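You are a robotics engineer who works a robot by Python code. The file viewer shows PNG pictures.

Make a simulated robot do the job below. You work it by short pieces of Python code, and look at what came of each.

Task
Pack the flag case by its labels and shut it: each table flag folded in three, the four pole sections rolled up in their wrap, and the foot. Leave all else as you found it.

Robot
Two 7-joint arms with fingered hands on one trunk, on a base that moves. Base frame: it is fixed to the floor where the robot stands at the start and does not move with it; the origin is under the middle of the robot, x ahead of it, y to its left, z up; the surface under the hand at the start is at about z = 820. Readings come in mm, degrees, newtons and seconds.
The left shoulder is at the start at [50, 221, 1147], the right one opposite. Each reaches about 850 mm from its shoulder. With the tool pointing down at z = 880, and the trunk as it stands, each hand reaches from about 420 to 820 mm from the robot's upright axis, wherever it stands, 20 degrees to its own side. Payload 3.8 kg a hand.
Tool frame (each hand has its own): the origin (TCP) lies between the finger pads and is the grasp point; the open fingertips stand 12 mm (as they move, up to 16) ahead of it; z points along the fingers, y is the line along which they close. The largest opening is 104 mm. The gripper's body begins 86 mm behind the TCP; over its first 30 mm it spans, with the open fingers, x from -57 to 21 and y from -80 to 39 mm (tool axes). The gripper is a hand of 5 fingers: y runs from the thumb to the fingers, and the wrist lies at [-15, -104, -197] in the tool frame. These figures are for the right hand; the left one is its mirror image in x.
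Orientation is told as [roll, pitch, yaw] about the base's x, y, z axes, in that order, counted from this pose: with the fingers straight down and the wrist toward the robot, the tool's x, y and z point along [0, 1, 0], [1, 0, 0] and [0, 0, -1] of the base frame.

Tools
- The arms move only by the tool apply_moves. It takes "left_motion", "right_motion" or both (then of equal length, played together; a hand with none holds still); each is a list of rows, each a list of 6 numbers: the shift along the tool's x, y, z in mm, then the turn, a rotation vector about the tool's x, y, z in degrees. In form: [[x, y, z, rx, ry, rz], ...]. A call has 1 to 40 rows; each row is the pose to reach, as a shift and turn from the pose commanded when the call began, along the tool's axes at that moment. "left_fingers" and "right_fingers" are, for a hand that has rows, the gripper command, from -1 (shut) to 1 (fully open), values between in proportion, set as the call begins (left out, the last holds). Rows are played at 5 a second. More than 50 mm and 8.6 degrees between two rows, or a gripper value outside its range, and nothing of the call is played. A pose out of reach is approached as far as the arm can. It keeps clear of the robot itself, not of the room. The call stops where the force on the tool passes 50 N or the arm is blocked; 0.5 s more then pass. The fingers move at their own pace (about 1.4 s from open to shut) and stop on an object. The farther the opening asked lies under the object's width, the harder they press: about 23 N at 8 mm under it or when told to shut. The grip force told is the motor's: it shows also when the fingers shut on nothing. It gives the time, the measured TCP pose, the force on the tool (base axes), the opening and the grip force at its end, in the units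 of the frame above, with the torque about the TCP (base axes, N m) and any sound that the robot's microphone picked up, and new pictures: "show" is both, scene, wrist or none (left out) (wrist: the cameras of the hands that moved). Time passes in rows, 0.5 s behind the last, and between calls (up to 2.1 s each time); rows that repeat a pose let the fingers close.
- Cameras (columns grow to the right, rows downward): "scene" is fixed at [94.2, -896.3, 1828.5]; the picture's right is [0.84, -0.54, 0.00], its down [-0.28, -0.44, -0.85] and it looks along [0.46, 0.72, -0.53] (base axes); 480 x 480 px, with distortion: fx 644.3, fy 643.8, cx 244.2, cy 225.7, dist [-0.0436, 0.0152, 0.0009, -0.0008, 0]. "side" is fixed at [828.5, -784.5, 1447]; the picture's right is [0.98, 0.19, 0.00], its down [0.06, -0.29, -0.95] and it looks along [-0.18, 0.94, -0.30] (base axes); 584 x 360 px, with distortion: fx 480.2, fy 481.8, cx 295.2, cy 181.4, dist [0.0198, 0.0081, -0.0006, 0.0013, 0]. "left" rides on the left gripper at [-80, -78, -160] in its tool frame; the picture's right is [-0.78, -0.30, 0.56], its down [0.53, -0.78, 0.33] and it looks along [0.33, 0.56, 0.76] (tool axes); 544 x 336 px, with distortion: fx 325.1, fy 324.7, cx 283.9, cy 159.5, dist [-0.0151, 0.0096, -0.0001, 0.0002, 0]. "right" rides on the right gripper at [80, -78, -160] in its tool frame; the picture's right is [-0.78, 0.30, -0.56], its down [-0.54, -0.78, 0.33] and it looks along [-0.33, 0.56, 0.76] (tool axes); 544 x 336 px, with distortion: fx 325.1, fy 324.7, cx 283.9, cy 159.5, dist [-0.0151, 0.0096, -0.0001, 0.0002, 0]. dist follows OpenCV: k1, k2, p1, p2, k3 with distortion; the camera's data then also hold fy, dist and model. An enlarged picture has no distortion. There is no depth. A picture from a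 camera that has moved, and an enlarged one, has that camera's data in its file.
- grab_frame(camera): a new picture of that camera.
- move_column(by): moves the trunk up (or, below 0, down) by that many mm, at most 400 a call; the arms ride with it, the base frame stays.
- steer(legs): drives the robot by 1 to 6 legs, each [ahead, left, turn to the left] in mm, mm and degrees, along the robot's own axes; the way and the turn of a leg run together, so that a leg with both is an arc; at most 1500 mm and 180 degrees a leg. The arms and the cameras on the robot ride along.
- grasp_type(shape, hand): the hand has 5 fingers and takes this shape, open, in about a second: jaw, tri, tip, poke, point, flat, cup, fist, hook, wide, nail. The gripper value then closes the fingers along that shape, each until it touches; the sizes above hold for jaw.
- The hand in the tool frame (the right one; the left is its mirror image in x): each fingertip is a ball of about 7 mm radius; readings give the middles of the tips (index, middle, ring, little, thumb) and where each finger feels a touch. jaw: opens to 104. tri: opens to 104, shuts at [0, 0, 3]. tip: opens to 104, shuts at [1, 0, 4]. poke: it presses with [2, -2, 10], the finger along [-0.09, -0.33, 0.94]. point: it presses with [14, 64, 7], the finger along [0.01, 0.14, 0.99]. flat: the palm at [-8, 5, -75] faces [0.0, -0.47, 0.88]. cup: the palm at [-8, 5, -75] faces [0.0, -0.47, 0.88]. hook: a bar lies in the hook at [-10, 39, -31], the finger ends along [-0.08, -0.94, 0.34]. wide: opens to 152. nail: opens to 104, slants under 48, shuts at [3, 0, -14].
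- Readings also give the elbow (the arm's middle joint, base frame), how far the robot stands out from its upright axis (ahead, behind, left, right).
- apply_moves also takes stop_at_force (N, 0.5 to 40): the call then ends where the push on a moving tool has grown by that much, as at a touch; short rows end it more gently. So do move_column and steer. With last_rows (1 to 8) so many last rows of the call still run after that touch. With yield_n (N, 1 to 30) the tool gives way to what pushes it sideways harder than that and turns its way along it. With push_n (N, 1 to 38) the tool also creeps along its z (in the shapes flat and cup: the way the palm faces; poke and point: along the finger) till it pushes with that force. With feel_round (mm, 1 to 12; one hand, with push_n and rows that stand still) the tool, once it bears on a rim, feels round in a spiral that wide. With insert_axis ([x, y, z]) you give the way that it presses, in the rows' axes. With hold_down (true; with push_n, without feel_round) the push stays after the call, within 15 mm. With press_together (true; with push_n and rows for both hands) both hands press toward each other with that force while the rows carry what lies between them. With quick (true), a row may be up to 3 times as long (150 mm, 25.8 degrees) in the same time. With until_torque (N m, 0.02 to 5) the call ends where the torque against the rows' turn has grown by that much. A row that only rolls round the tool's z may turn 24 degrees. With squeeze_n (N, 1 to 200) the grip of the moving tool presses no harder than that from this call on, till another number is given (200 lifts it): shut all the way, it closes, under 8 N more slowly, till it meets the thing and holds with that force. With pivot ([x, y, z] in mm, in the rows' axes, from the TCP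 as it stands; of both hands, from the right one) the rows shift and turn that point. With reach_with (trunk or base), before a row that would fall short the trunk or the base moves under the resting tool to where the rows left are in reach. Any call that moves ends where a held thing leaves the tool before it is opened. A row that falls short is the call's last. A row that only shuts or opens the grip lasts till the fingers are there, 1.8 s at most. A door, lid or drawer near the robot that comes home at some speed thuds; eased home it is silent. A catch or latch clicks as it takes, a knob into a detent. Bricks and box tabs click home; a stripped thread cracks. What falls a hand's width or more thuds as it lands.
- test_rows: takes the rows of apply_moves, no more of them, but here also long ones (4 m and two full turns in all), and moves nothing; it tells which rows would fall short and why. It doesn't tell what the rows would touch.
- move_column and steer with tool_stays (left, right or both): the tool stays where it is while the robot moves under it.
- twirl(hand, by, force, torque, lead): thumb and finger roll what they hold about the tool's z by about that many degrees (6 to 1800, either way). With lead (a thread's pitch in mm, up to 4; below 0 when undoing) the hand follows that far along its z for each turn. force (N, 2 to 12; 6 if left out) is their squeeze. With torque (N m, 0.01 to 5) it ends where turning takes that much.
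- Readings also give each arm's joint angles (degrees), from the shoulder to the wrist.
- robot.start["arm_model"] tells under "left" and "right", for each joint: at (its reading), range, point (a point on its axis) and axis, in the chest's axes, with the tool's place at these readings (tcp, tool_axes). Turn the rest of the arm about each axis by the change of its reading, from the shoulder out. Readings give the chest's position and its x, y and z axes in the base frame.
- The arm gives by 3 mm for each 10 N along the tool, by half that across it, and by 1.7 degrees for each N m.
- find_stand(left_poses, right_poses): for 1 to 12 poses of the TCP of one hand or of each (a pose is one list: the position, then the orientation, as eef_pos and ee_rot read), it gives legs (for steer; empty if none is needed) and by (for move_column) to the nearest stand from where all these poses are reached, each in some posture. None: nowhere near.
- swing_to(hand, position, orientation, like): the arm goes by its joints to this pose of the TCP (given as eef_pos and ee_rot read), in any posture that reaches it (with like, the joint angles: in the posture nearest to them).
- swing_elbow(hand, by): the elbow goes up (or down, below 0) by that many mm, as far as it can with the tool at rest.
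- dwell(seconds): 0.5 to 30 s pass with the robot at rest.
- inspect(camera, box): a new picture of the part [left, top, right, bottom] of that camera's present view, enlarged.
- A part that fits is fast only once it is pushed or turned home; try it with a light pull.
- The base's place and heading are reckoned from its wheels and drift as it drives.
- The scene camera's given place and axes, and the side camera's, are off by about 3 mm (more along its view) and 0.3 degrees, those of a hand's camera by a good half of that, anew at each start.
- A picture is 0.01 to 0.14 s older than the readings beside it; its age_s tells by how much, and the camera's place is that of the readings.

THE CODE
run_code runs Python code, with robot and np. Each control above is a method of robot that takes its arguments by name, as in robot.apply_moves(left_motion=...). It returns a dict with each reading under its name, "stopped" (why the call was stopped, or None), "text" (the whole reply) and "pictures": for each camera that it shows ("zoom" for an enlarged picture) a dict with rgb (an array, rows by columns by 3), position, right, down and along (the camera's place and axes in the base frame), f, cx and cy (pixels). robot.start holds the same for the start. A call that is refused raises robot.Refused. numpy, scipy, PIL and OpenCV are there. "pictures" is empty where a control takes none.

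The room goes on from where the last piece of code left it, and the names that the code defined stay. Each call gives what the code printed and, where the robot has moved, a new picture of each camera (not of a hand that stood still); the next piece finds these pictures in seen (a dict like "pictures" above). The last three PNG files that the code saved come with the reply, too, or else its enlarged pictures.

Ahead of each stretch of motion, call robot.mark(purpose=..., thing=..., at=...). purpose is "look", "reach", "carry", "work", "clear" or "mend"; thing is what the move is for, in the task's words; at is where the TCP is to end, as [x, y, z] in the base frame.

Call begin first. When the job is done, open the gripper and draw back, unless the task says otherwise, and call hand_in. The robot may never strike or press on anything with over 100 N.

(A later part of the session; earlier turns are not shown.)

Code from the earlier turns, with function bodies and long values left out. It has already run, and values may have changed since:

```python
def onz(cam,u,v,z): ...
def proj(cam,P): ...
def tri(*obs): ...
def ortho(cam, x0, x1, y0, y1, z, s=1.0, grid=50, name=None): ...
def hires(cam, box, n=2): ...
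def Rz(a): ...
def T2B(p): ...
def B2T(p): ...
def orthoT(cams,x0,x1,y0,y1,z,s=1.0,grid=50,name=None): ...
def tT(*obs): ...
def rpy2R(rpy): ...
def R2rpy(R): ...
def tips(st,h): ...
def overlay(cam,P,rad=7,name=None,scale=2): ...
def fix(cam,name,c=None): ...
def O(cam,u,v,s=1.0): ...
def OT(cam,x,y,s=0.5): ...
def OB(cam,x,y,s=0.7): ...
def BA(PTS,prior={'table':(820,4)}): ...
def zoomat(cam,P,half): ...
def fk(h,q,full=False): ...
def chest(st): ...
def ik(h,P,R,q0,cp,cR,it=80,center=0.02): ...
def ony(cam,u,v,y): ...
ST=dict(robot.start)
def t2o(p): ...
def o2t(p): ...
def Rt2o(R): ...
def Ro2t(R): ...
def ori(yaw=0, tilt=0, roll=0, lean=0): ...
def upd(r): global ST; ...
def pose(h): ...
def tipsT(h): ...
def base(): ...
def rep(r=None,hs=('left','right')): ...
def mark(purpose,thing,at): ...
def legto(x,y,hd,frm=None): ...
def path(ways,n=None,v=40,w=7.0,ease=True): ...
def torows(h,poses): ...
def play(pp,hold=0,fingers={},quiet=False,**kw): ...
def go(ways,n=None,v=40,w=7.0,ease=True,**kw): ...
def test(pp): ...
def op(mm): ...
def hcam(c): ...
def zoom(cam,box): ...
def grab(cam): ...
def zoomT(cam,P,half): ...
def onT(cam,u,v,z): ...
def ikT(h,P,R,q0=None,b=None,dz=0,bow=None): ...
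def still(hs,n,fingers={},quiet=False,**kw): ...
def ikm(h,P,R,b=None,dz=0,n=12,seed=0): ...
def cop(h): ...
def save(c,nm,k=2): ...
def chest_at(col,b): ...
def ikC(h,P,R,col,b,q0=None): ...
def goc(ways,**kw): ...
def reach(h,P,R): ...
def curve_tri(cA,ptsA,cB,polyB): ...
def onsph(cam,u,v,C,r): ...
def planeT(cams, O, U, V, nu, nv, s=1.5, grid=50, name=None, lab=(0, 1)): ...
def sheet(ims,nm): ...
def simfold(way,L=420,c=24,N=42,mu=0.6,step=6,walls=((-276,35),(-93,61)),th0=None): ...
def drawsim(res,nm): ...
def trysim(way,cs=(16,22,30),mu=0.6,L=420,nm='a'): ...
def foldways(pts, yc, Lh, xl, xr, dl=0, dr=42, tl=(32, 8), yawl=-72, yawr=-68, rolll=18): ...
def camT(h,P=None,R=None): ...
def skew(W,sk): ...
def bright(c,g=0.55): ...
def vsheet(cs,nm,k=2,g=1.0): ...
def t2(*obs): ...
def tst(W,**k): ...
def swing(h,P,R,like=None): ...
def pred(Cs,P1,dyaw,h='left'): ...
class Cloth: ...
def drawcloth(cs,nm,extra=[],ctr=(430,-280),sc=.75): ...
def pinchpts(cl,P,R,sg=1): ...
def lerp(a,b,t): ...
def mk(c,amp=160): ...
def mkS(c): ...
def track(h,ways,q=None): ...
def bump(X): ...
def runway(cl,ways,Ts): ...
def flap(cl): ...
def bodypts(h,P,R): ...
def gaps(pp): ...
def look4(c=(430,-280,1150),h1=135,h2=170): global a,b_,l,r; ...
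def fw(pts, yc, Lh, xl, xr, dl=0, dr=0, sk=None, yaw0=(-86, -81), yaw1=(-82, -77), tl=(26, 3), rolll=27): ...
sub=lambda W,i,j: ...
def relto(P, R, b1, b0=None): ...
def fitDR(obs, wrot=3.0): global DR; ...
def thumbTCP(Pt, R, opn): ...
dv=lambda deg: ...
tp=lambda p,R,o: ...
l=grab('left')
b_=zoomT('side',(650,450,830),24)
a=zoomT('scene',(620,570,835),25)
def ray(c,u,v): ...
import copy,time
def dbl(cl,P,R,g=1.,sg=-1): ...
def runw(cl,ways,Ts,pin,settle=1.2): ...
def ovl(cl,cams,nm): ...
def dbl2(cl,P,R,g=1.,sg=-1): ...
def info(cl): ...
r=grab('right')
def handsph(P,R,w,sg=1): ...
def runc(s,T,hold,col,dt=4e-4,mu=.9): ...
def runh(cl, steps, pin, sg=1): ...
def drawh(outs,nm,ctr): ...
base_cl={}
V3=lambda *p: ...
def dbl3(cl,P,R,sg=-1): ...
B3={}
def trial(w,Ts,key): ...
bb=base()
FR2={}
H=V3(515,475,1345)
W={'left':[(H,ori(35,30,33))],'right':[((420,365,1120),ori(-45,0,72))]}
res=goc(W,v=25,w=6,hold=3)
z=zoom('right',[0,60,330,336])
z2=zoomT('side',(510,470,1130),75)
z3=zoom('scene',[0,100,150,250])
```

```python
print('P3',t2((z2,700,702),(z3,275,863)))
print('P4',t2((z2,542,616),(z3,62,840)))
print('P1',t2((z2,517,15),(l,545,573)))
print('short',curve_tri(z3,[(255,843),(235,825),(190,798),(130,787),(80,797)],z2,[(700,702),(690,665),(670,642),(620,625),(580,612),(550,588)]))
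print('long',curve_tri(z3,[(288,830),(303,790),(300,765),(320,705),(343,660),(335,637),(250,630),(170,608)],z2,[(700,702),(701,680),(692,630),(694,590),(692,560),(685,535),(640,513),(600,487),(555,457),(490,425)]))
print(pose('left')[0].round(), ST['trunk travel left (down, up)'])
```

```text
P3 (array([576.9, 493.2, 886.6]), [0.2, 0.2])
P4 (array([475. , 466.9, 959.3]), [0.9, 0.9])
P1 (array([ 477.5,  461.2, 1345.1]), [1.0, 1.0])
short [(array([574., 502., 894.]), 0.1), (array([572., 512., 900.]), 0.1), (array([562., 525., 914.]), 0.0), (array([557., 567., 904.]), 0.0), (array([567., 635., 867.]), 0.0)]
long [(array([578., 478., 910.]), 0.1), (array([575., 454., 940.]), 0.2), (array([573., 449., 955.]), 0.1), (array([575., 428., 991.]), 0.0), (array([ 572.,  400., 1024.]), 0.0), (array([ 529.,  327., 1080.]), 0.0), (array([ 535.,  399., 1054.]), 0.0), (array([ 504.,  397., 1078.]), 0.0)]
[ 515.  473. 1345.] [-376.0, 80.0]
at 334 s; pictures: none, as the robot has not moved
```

```python
off=V3(60,27,-426)
for col in (70,110,150):
  for P in [(470,330,1170),(470,380,1200),(520,380,1180),(440,330,1220)]:
    P=V3(*P);H=P-off
    rr=[ikC('right',P,ori(yw,tl,rl),col,bb,[40,10,-20,80,0,90,0])[:4] for yw,tl,rl in [(0,145,0)]]
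    ll=[ikC('left',H,ori(*o_),col,bb,[110,0,-60,60,20,-90,60])[:3] for o_ in [(35,60,33),(25,80,25)]]
    print(col,P,'R',rr,'\n      L',ll)
```

```text
70 [ 470.  330. 1170.] R [([22, 7, -23, 77, 13, 89, -36], 0.0, 0.0, array([171., 129., 962.]))] 
      L [([152, -23, -73, 2, 12, -98, 37], 294.5, 21.8), ([140, -23, -81, 48, 6, -105, 57], 42.4, 3.7)]
70 [ 470.  380. 1200.] R [([28, 5, -30, 75, 15, 86, -42], 0.0, 0.0, array([193., 150., 975.]))] 
      L [([146, -23, -76, 25, 13, -110, 38], 124.9, 10.6), ([136, -19, -73, 55, -3, -103, 51], 0.0, 0.0)]
70 [ 520.  380. 1180.] R [([38, 1, -28, 56, 15, 94, -37], 0.0, 0.0, array([ 226.,  176., 1003.]))] 
      L [([143, -23, -74, 2, 8, -99, 40], 259.7, 23.3), ([133, -23, -76, 45, -3, -97, 56], 1.7, 0.1)]
70 [ 440.  330. 1220.] R [([18, 9, -24, 92, 14, 79, -39], 0.0, 0.0, array([155., 114., 955.]))] 
      L [([155, -23, -73, 3, 13, -105, 34], 272.2, 25.6), ([148, -23, -79, 41, 11, -101, 53], 56.0, 4.9)]
110 [ 470.  330. 1170.] R [([23, 5, -23, 64, 12, 98, -34], 0.0, 0.0, array([ 170.,  141., 1013.]))] 
      L [([91, -17, -135, 19, -22, 111, 104], 577.8, 176.2), ([131, -23, -81, 56, 0, -110, 59], 17.4, 1.6)]
110 [ 470.  380. 1200.] R [([28, 2, -30, 62, 14, 95, -40], 0.0, 0.0, array([ 188.,  162., 1026.]))] 
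      L [([79, -23, -139, 2, -26, 115, 98], 643.8, 175.8), ([127, -16, -75, 64, -6, -108, 53], 0.0, 0.0)]
110 [ 520.  380. 1180.] R [([41, -4, -26, 35, 14, 107, -33], 0.0, 0.0, array([ 229.,  202., 1071.]))] 
      L [([138, -23, -76, 2, 8, -93, 42], 263.0, 19.1), ([124, -20, -78, 54, -8, -102, 58], 0.0, 0.0)]
110 [ 440.  330. 1220.] R [([17, 8, -24, 82, 13, 87, -38], 0.0, 0.0, array([ 147.,  119., 1001.]))] 
      L [([170, -23, -69, 2, 19, -57, 18], 372.9, 36.6), ([139, -23, -79, 52, 6, -107, 56], 16.3, 1.5)]
150 [ 470.  330. 1170.] R [([25, 2, -23, 52, 11, 107, -32], 0.0, 0.0, array([ 177.,  156., 1062.]))] 
      L [([139, -23, -92, 40, 28, -115, 54], 114.9, 6.7), ([121, -23, -79, 64, -10, -115, 58], 4.7, 0.4)]
150 [ 470.  380. 1200.] R [([30, 0, -29, 51, 13, 103, -38], 0.0, 0.0, array([ 190.,  176., 1074.]))] 
      L [([138, -23, -87, 31, 20, -113, 47], 106.1, 10.2), ([119, -15, -74, 72, -15, -113, 52], 0.0, 0.0)]
150 [ 520.  380. 1180.] R [([45, -8, -17, 19, 6, 114, -30], 3.9, 3.7, array([ 235.,  223., 1130.]))] 
      L [([130, -23, -85, 30, 13, -112, 49], 123.4, 11.7), ([116, -18, -77, 62, -16, -106, 57], 0.0, 0.0)]
150 [ 440.  330. 1220.] R [([17, 6, -25, 74, 12, 95, -37], 0.0, 0.0, array([ 146.,  127., 1044.]))] 
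      L [([146, -23, -90, 19, 29, -110, 44], 205.9, 18.8), ([132, -22, -78, 62, -1, -114, 56], 0.0, 0.0)]
at 334 s; pictures: none, as the robot has not moved
```

```python
def jpath(h,l_,every=2):
    q=ST[h+'_joint angles']
    for k,(Pp,Rp) in enumerate(l_):
        q,e,an,el=ikT(h,Pp,Rp,q)
        if k%every==0 or k==len(l_)-1: print('  ',k,q.round().astype(int).tolist(),e,an,el.round())
Hn=V3(425,385,1645)
W={'left':[((500,470,1480),ori(32,50,24)),((460,430,1600),ori(28,70,15)),(Hn,ori(25,80,10))],
   'right':[((440,290,1110),ori(-25,45,52)),((465,290,1150),ori(-8,100,22)),((480,335,1200),ori(0,142,0))]}
pp=path(W,v=40,w=7.5);print(len(pp['left']),gaps(pp));print(tst(W,v=40,w=7.5))
jpath('left',pp['left'],4);jpath('right',pp['right'],2)
```

```text
23 [192, 205, 220, 237, 253, 270, 287, 302, 315, 326, 336, 345, 352, 358, 362, 366, 375, 383, 390, 396, 398, 397, 396]
every row is in reach
   0 [117, -12, -102, 54, 47, -110, 65] 0.0 0.0 [ 188.  525. 1426.]
   4 [128, -8, -105, 63, 48, -107, 71] 0.0 0.0 [ 164.  542. 1472.]
   8 [131, -3, -100, 71, 39, -106, 73] 0.0 0.0 [ 148.  564. 1492.]
   12 [132, 0, -92, 76, 27, -105, 70] 0.0 0.0 [ 143.  578. 1497.]
   16 [125, 1, -80, 81, 9, -105, 64] 0.0 0.0 [ 157.  585. 1477.]
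   20 [113, -4, -63, 84, -15, -102, 52] 0.0 0.0 [ 188.  568. 1427.]
   22 [109, -7, -59, 85, -22, -100, 48] 0.0 0.0 [ 196.  558. 1408.]
   0 [-11, 9, -30, 137, -45, -59, 116] 0.0 0.0 [   7.   83. 1018.]
   2 [-16, 12, -24, 138, -45, -49, 109] 0.0 0.0 [ -10.   57. 1025.]
   4 [-20, 17, -18, 138, -47, -40, 102] 0.0 0.0 [ -19.   30. 1034.]
   6 [-22, 19, -14, 137, -49, -31, 96] 0.0 0.0 [ -23.   13. 1041.]
   8 [-23, 13, -12, 132, -70, -20, 102] 0.0 0.0 [ -39.   39. 1036.]
   10 [-12, 36, -27, 126, -90, -45, 125] 0.0 0.0 [  46.  -43. 1064.]
   12 [3, 47, -44, 120, -96, -63, 126] 0.0 0.0 [ 114.  -64. 1095.]
   14 [15, 50, -56, 113, -102, -72, 125] 0.0 0.0 [ 151.  -62. 1110.]
   16 [24, 46, -63, 103, -110, -82, 125] 0.0 0.0 [ 177.  -41. 1109.]
   18 [31, 38, -66, 90, -119, -92, 126] 0.0 0.0 [ 202.    1. 1100.]
   20 [38, 29, -67, 74, -126, -102, 126] 0.0 0.0 [ 228.   52. 1099.]
   22 [43, 22, -68, 63, -129, -108, 126] 0.0 0.0 [ 244.   88. 1105.]
at 334 s; pictures: scene, side
```

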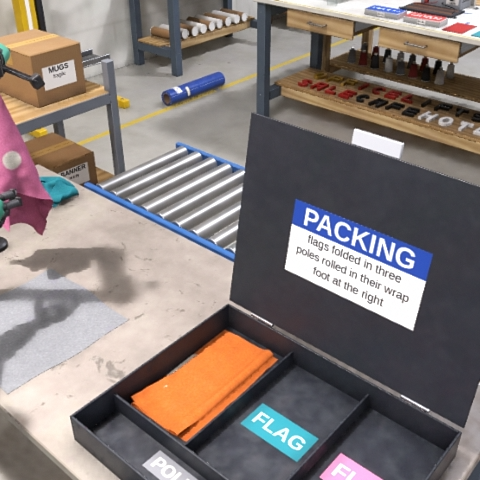

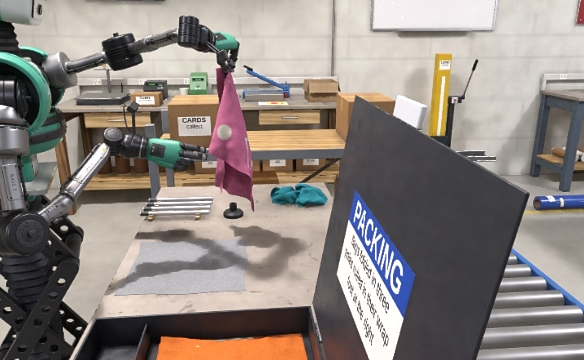

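```python
Hn=V3(425,355,1655)
W={'left':[((500,465,1490),ori(32,50,24)),((462,415,1610),ori(28,70,15)),(Hn,ori(25,80,10))],
   'right':[((440,280,1115),ori(-25,45,52)),((465,270,1160),ori(-8,100,22)),((482,300,1205),ori(0,142,0))]}
pp=path(W,v=40,w=7.5);print(len(pp['left']),min(gaps(pp)))
print(track('left',W['left']),track('right',W['right']+[((485,385,1228),ori(0,145,0))]))
mark('reach','pink table flag, bottom corner',(482,300,1205))
res=goc(W,v=40,w=7.5,hold=3,fingers={'right':op(60)})
look4((480,360,1260),80,100)
```

```text
23 191
([126, -7, -74, 78, -1, -102, 62], 0, array([ 160.,  548., 1478.])) ([50, 15, -73, 55, -128, -109, 124], 0, array([ 262.,  132., 1124.]))
  | left_mean force: [0.15, 0.05, -0.25]
  | right_mean force: [0.35, 0.26, -0.05]
  | left joints allow a turn about the tool's z of: [130.0, -40.0]
  | right joints allow a turn about the tool's z of: [40.0, -140.0]
left P [ 422.7  355.9 1655.2] rpy [ 10.4 -80.4  24.5] F [0.7, 0.1, -0.9] w 0.0 g 11.8 q [138, -4, -87, 78, 16, -100, 73]
right P [ 480.3  299.9 1203.9] rpy [-180.   -37.9  179.7] F [0.1, 0.0, -0.1] w 57.7 g 0.1 q [29, 21, -44, 69, -145, -100, 136]
base [-36.5 327.6  15. ] chest [ -60.7  323.8 1305.7] bow 1.0 t 339.5
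at 341 s; pictures: scene, right, left, side, a.png, b.png, c.png
```

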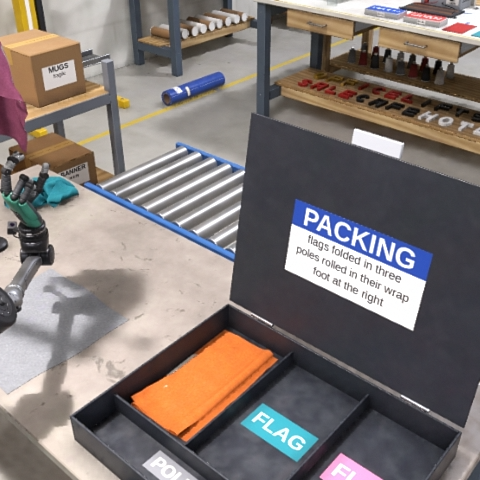

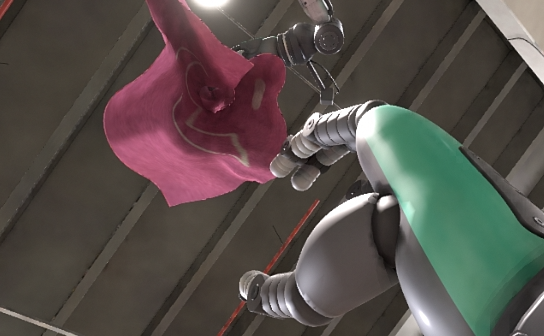

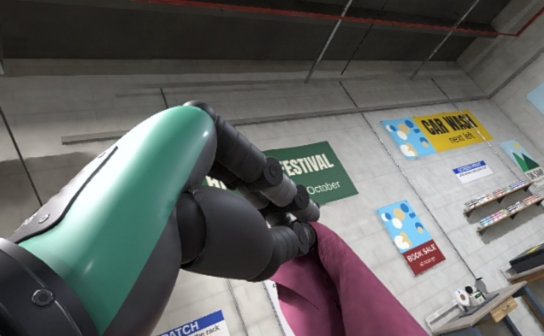

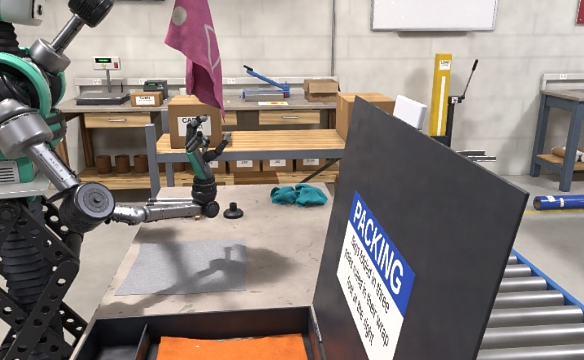

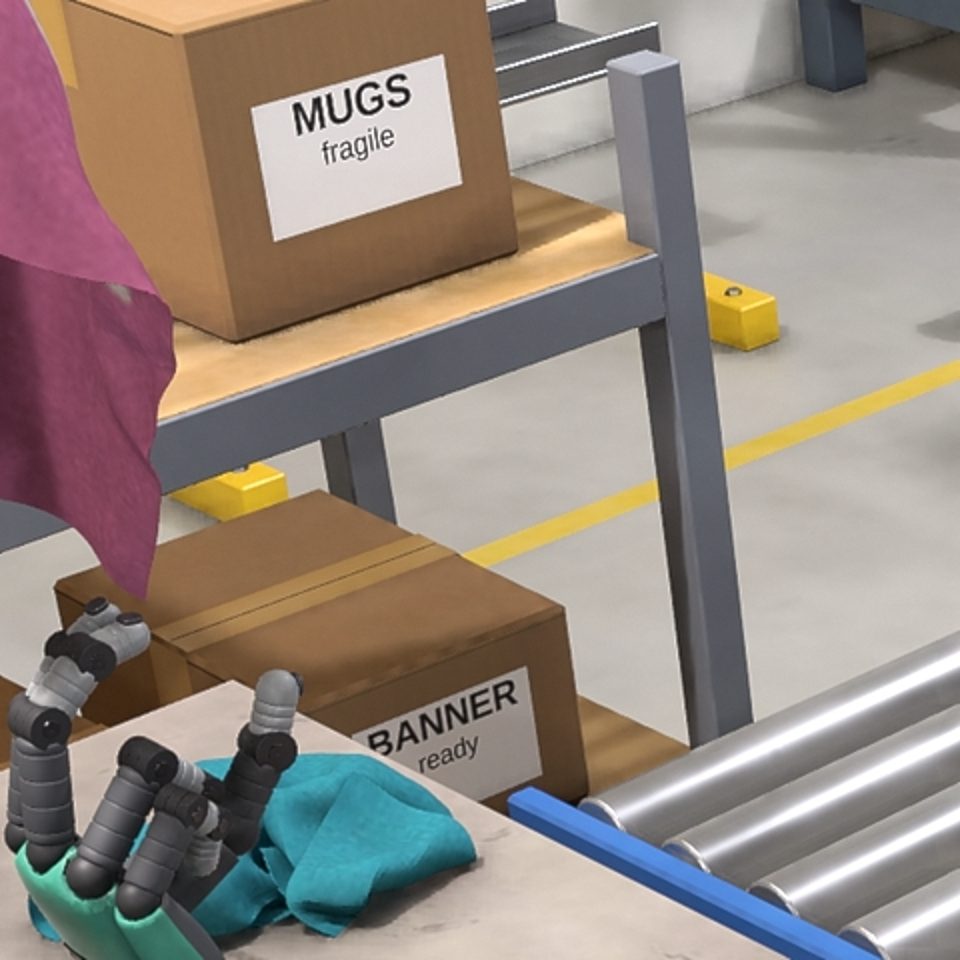

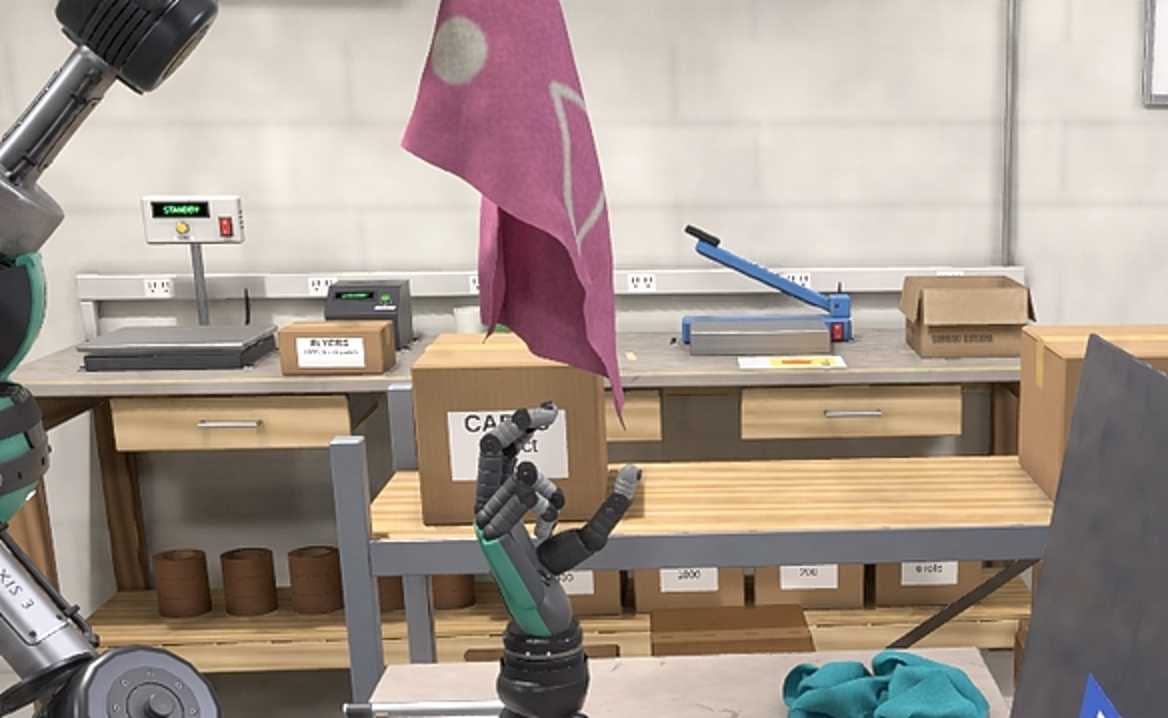

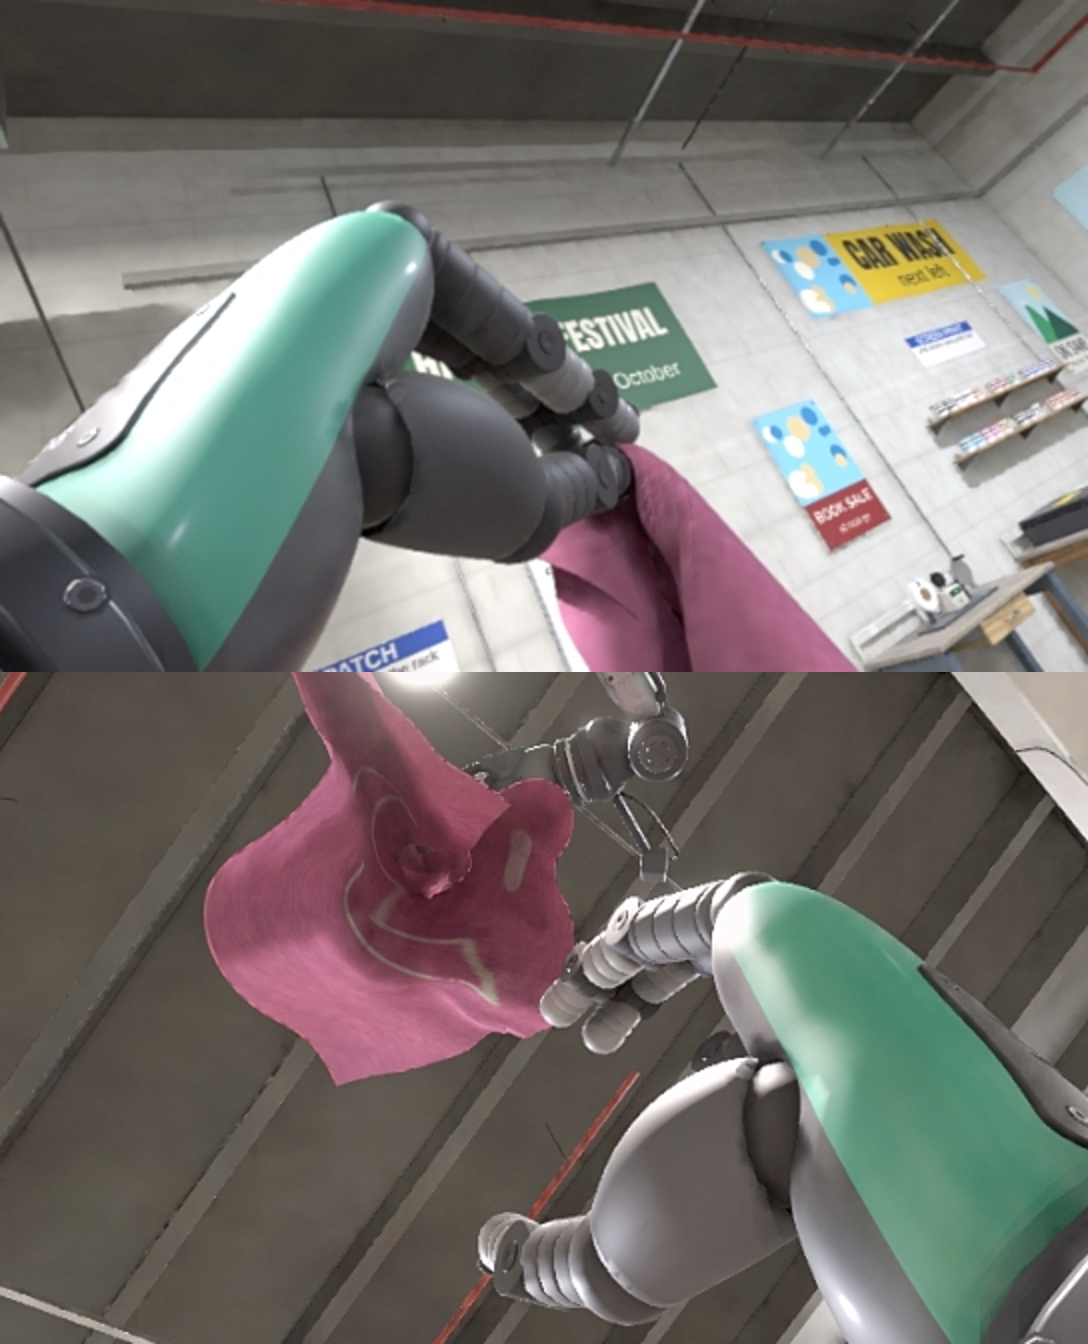

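```python
P3=t2((a,146,598),(b_,623,428),(r,337,412));print('P3',P3)
sh_=curve_tri(a,[(128,590),(110,572),(85,540),(50,512),(10,500)],r,[(337,412),(322,385),(300,364),(262,340),(225,305),(207,262),(205,225)]);print(sh_)
lo_=curve_tri(a,[(152,570),(157,540),(160,495),(150,460),(163,400),(176,365)],r,[(337,412),(400,402),(440,383),(470,368),(500,360),(522,367),(545,355)]);print(lo_)
print(np.round(tipsT('right')))
```

```text
P3 (array([ 504.9,  357.8, 1207.1]), [5.0, 2.4, 3.6])
[(array([ 501.,  373., 1207.]), 0.0), (array([ 501.,  384., 1211.]), 0.0), (array([ 500.,  396., 1221.]), 0.0), (array([ 494.,  407., 1231.]), 0.0), (array([ 486.,  414., 1237.]), 3.2)]
[(array([ 487.,  327., 1234.]), 0.0), (array([ 490.,  324., 1246.]), 0.0), (array([ 491.,  317., 1265.]), 0.0), (array([ 472.,  284., 1295.]), 0.0), (array([ 488.,  297., 1308.]), 0.0), (array([ 499.,  302., 1317.]), 0.0)]
[[ 454.  309. 1231.]
 [ 453.  292. 1231.]
 [ 452.  275. 1156.]
 [ 450.  263. 1150.]
 [ 512.  300. 1183.]]
at 341 s; pictures: none, as the robot has not moved
```

```python
a=zoom('scene',[0,125,70,195]);b_=zoomT('side',(490,330,1230),40);r=zoom('right',[80,100,340,320])
T_=tipsT('right')
overlay(a,T2B(T_),name='a.png');overlay(b_,T2B(T_),name='b.png');overlay(r,T2B(T_),name='c.png')
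```

```text
at 342 s; pictures: a.png, b.png, c.png
```

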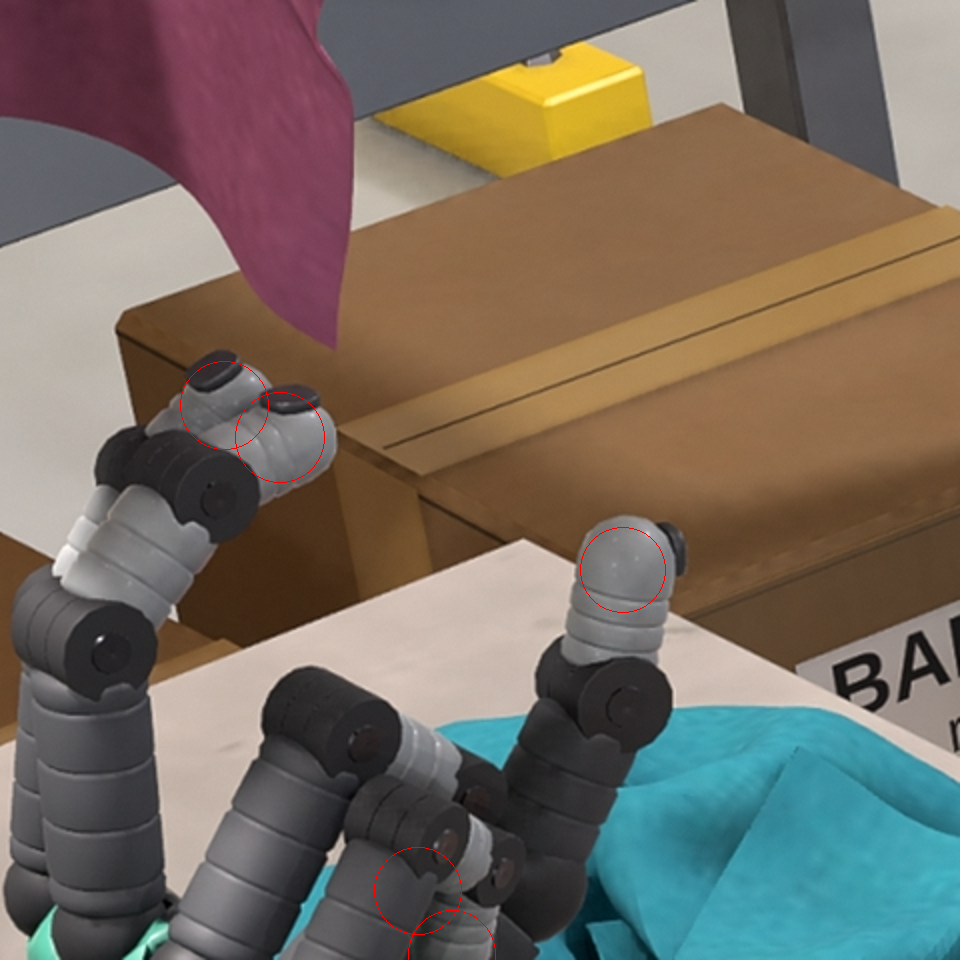

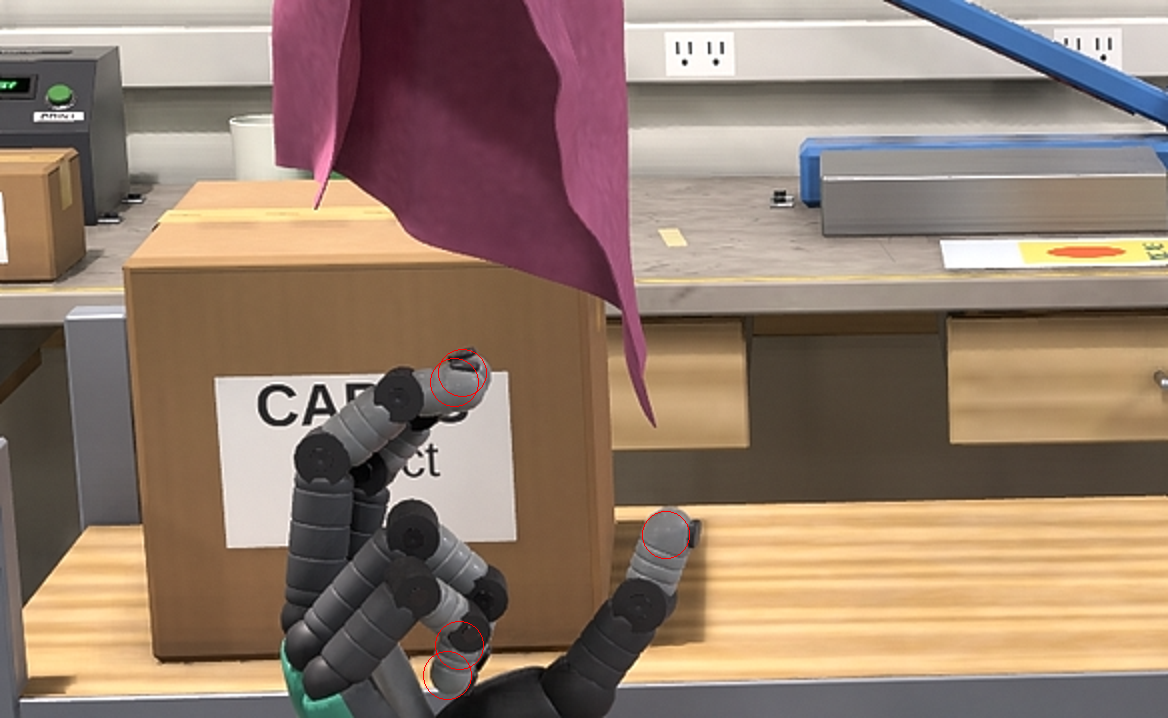

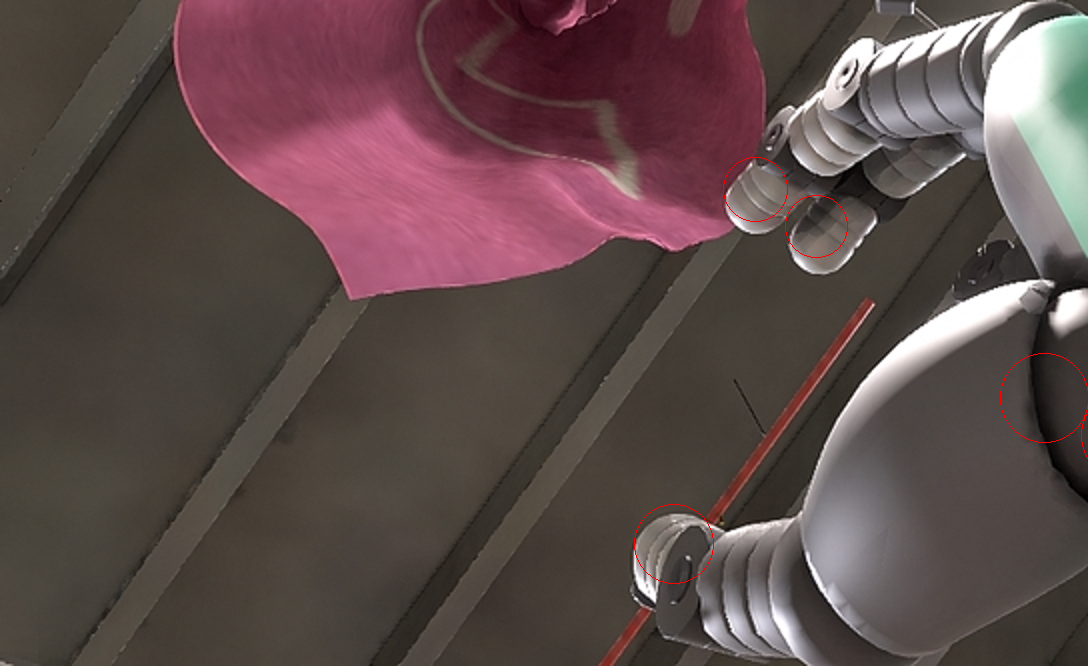

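```python
print(t2((a,335,349),(b_,655,427)),t2((a,335,349),(r,350,288)),t2((b_,655,427),(r,350,288)))
pr=lambda L:[(x,y-11) for x,y in L]
print(curve_tri(a,[(290,328),(250,288),(215,225),(180,180),(100,135),(20,117)],r,pr([(350,299),(335,270),(318,235),(290,210),(230,172),(195,130),(176,70),(178,5)])))
print(curve_tri(b_,[(640,395),(628,355),(622,310),(560,288),(480,262),(420,243)],r,pr([(350,299),(335,270),(318,235),(290,210),(230,172),(195,130),(176,70),(178,5)])))
print(curve_tri(b_,[(648,385),(644,345),(632,295),(610,258),(570,200),(556,140)],r,pr([(350,299),(420,288),(490,280),(560,266),(620,237),(672,250),(730,232)])))
print(curve_tri(a,[(340,290),(350,220),(353,150),(350,100),(318,35)],r,pr([(350,299),(420,288),(490,280),(560,266),(620,237),(672,250),(730,232)])))
```

```text
(array([ 507.2,  369.7, 1202.5]), [0.2, 0.2]) (array([ 506.8,  368.6, 1203.1]), [0.2, 0.2]) (array([ 507. ,  368.5, 1202.6]), [0.2, 0.2])
[(array([ 503.,  376., 1206.]), 0.0), (array([ 502.,  383., 1212.]), 0.0), (array([ 503.,  394., 1220.]), 0.0), (array([ 503.,  402., 1225.]), 0.0), (array([ 497.,  414., 1232.]), 0.0), (array([ 487.,  421., 1237.]), 0.1)]
[(array([ 502.,  379., 1211.]), 0.0), (array([ 498.,  407., 1219.]), 0.0), (array([ 496.,  415., 1232.]), 0.0), (array([ 481.,  422., 1237.]), 4.7), (array([ 469.,  422., 1243.]), 17.8), (array([ 460.,  421., 1248.]), 27.4)]
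[(array([ 506.,  361., 1217.]), 0.0), (array([ 506.,  354., 1231.]), 0.0), (array([ 503.,  343., 1247.]), 0.1), (array([ 498.,  332., 1260.]), 0.1), (array([ 488.,  318., 1279.]), 0.1), (array([ 486.,  304., 1299.]), 0.0)]
[(array([ 505.,  360., 1217.]), 0.0), (array([ 508.,  357., 1230.]), 0.0), (array([ 502.,  341., 1249.]), 0.0), (array([ 497.,  330., 1262.]), 0.0), (array([ 487.,  317., 1281.]), 0.0)]
at 342 s; pictures: none, as the robot has not moved
```

```python
mark('reach','pink table flag, bottom corner',(497,378,1235))
W={'right':[((496,335,1218),ori(2,144,0)),((497,378,1235),ori(4,146,0))]}
res=goc(W,v=20,w=5,hold=1,fingers={'right':op(48)})
a=zoom('scene',[0,115,70,185]);b_=zoomT('side',(495,370,1230),40);r=zoom('right',[150,100,410,320])
save(a,'a');save(b_,'b');save(r,'c');print(tipsT('right').round()[[0,1,4]])
```

```text
| right joints allow a turn about the tool's z of: [40.0, -140.0]
right P [ 498.3  378.9 1235.5] rpy [-179.9  -34.  -175.8] F [-1.1, -0.9, 0.4] w 48.2 g 0.0 q [44, 11, -55, 53, -141, -104, 136]
base [-36.5 327.6  15. ] chest [ -61.1  323.3 1305.5] bow 1.1 t 343.7
[[ 474.  387. 1256.]
 [ 476.  369. 1257.]
 [ 526.  381. 1220.]]
at 344 s; pictures: scene, right, side, a.png, b.png, c.png
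```

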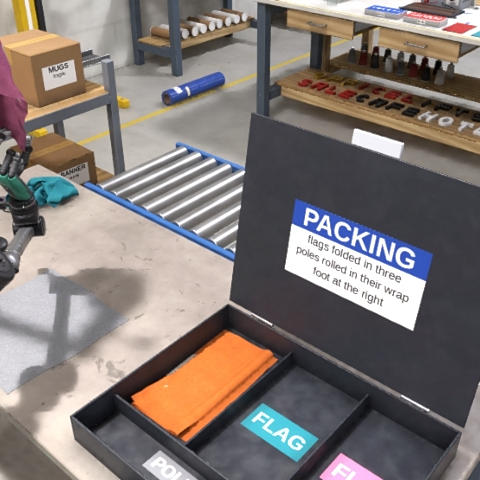

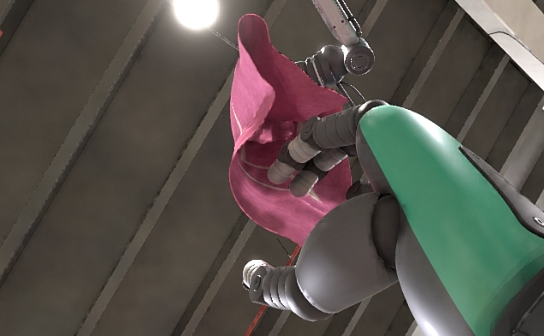

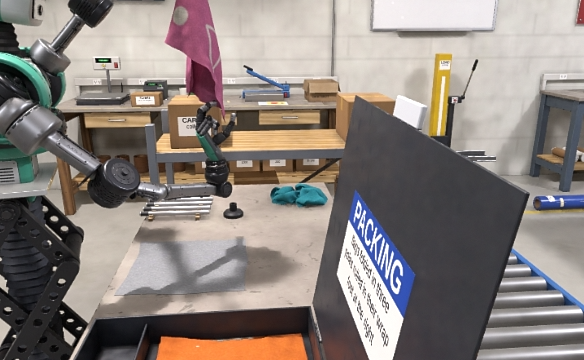

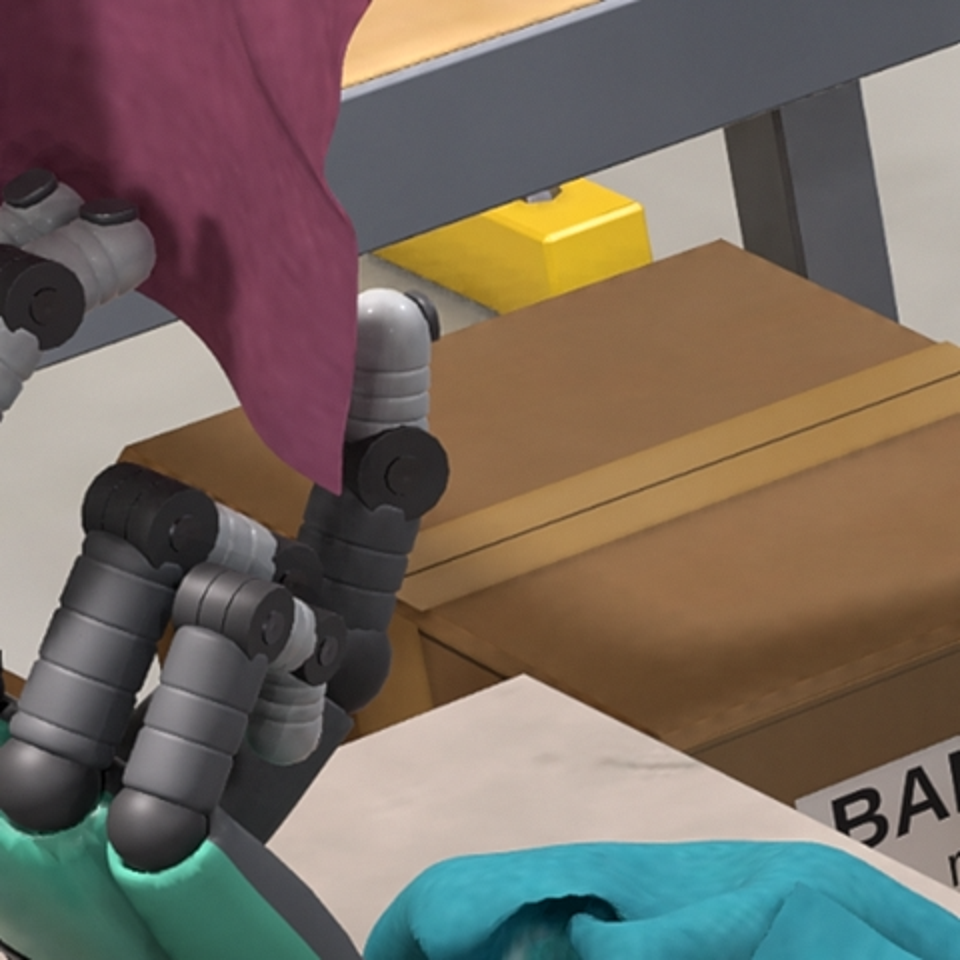

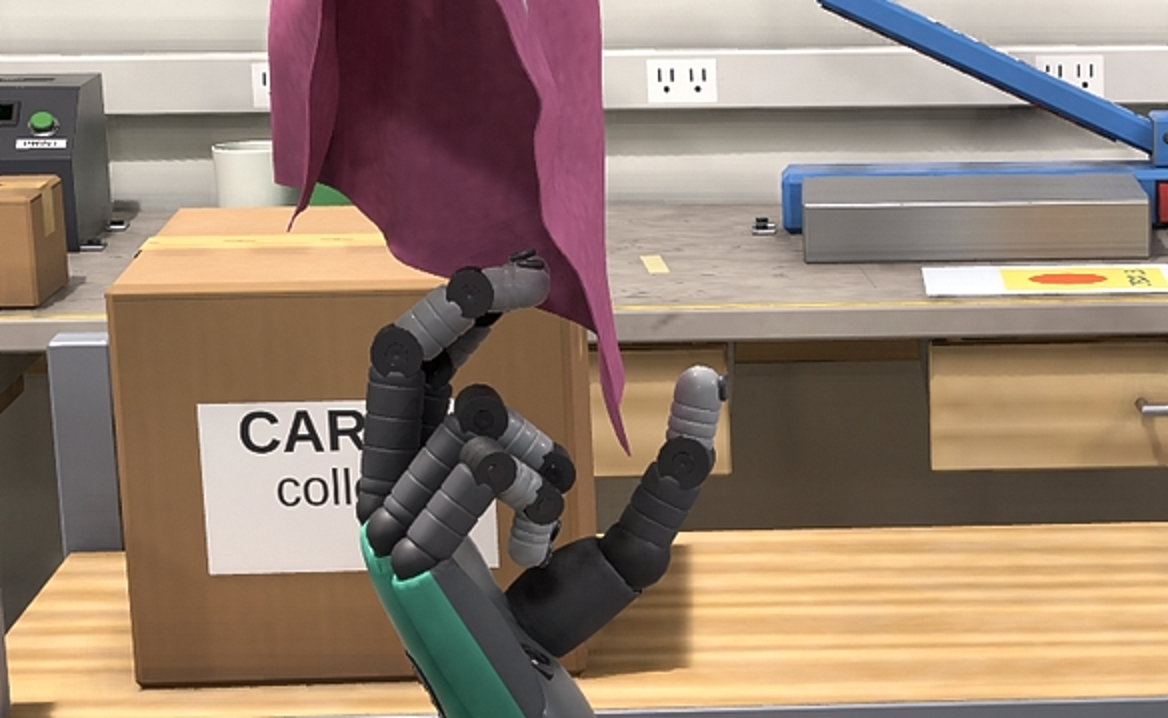

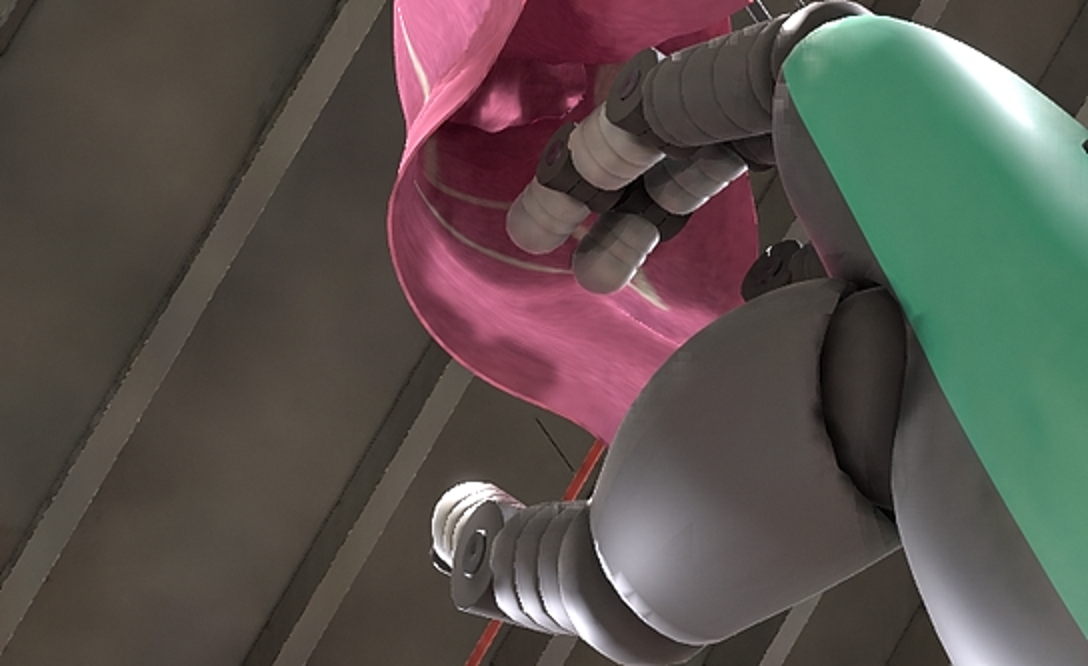

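```python
res=still(['right'],6,fingers={'right':-1},squeeze_n=12)
a=zoom('scene',[0,115,70,185]);b_=zoomT('side',(495,370,1230),40);r=zoom('right',[150,100,410,320])
save(a,'a');save(b_,'b');save(r,'c');print(tipsT('right').round()[[0,1,4]])
```

```text
| left_mean force: [0.0, -0.21, -0.33]
  | right_mean force: [-0.05, 0.0, -0.02]
  | right joints allow a turn about the tool's z of: [40.0, -140.0]
right P [ 498.5  378.9 1235.6] rpy [-179.9  -34.  -175.8] F [-0.5, 0.4, 0.0] w 0.0 g 11.6 q [44, 11, -55, 53, -141, -104, 136]
base [-36.5 327.6  15. ] chest [ -60.9  323.4 1305.6] bow 1.1 t 347.1
[[ 498.  387. 1239.]
 [ 500.  368. 1241.]
 [ 507.  378. 1235.]]
at 347 s; pictures: scene, right, side, a.png, b.png, c.png
```

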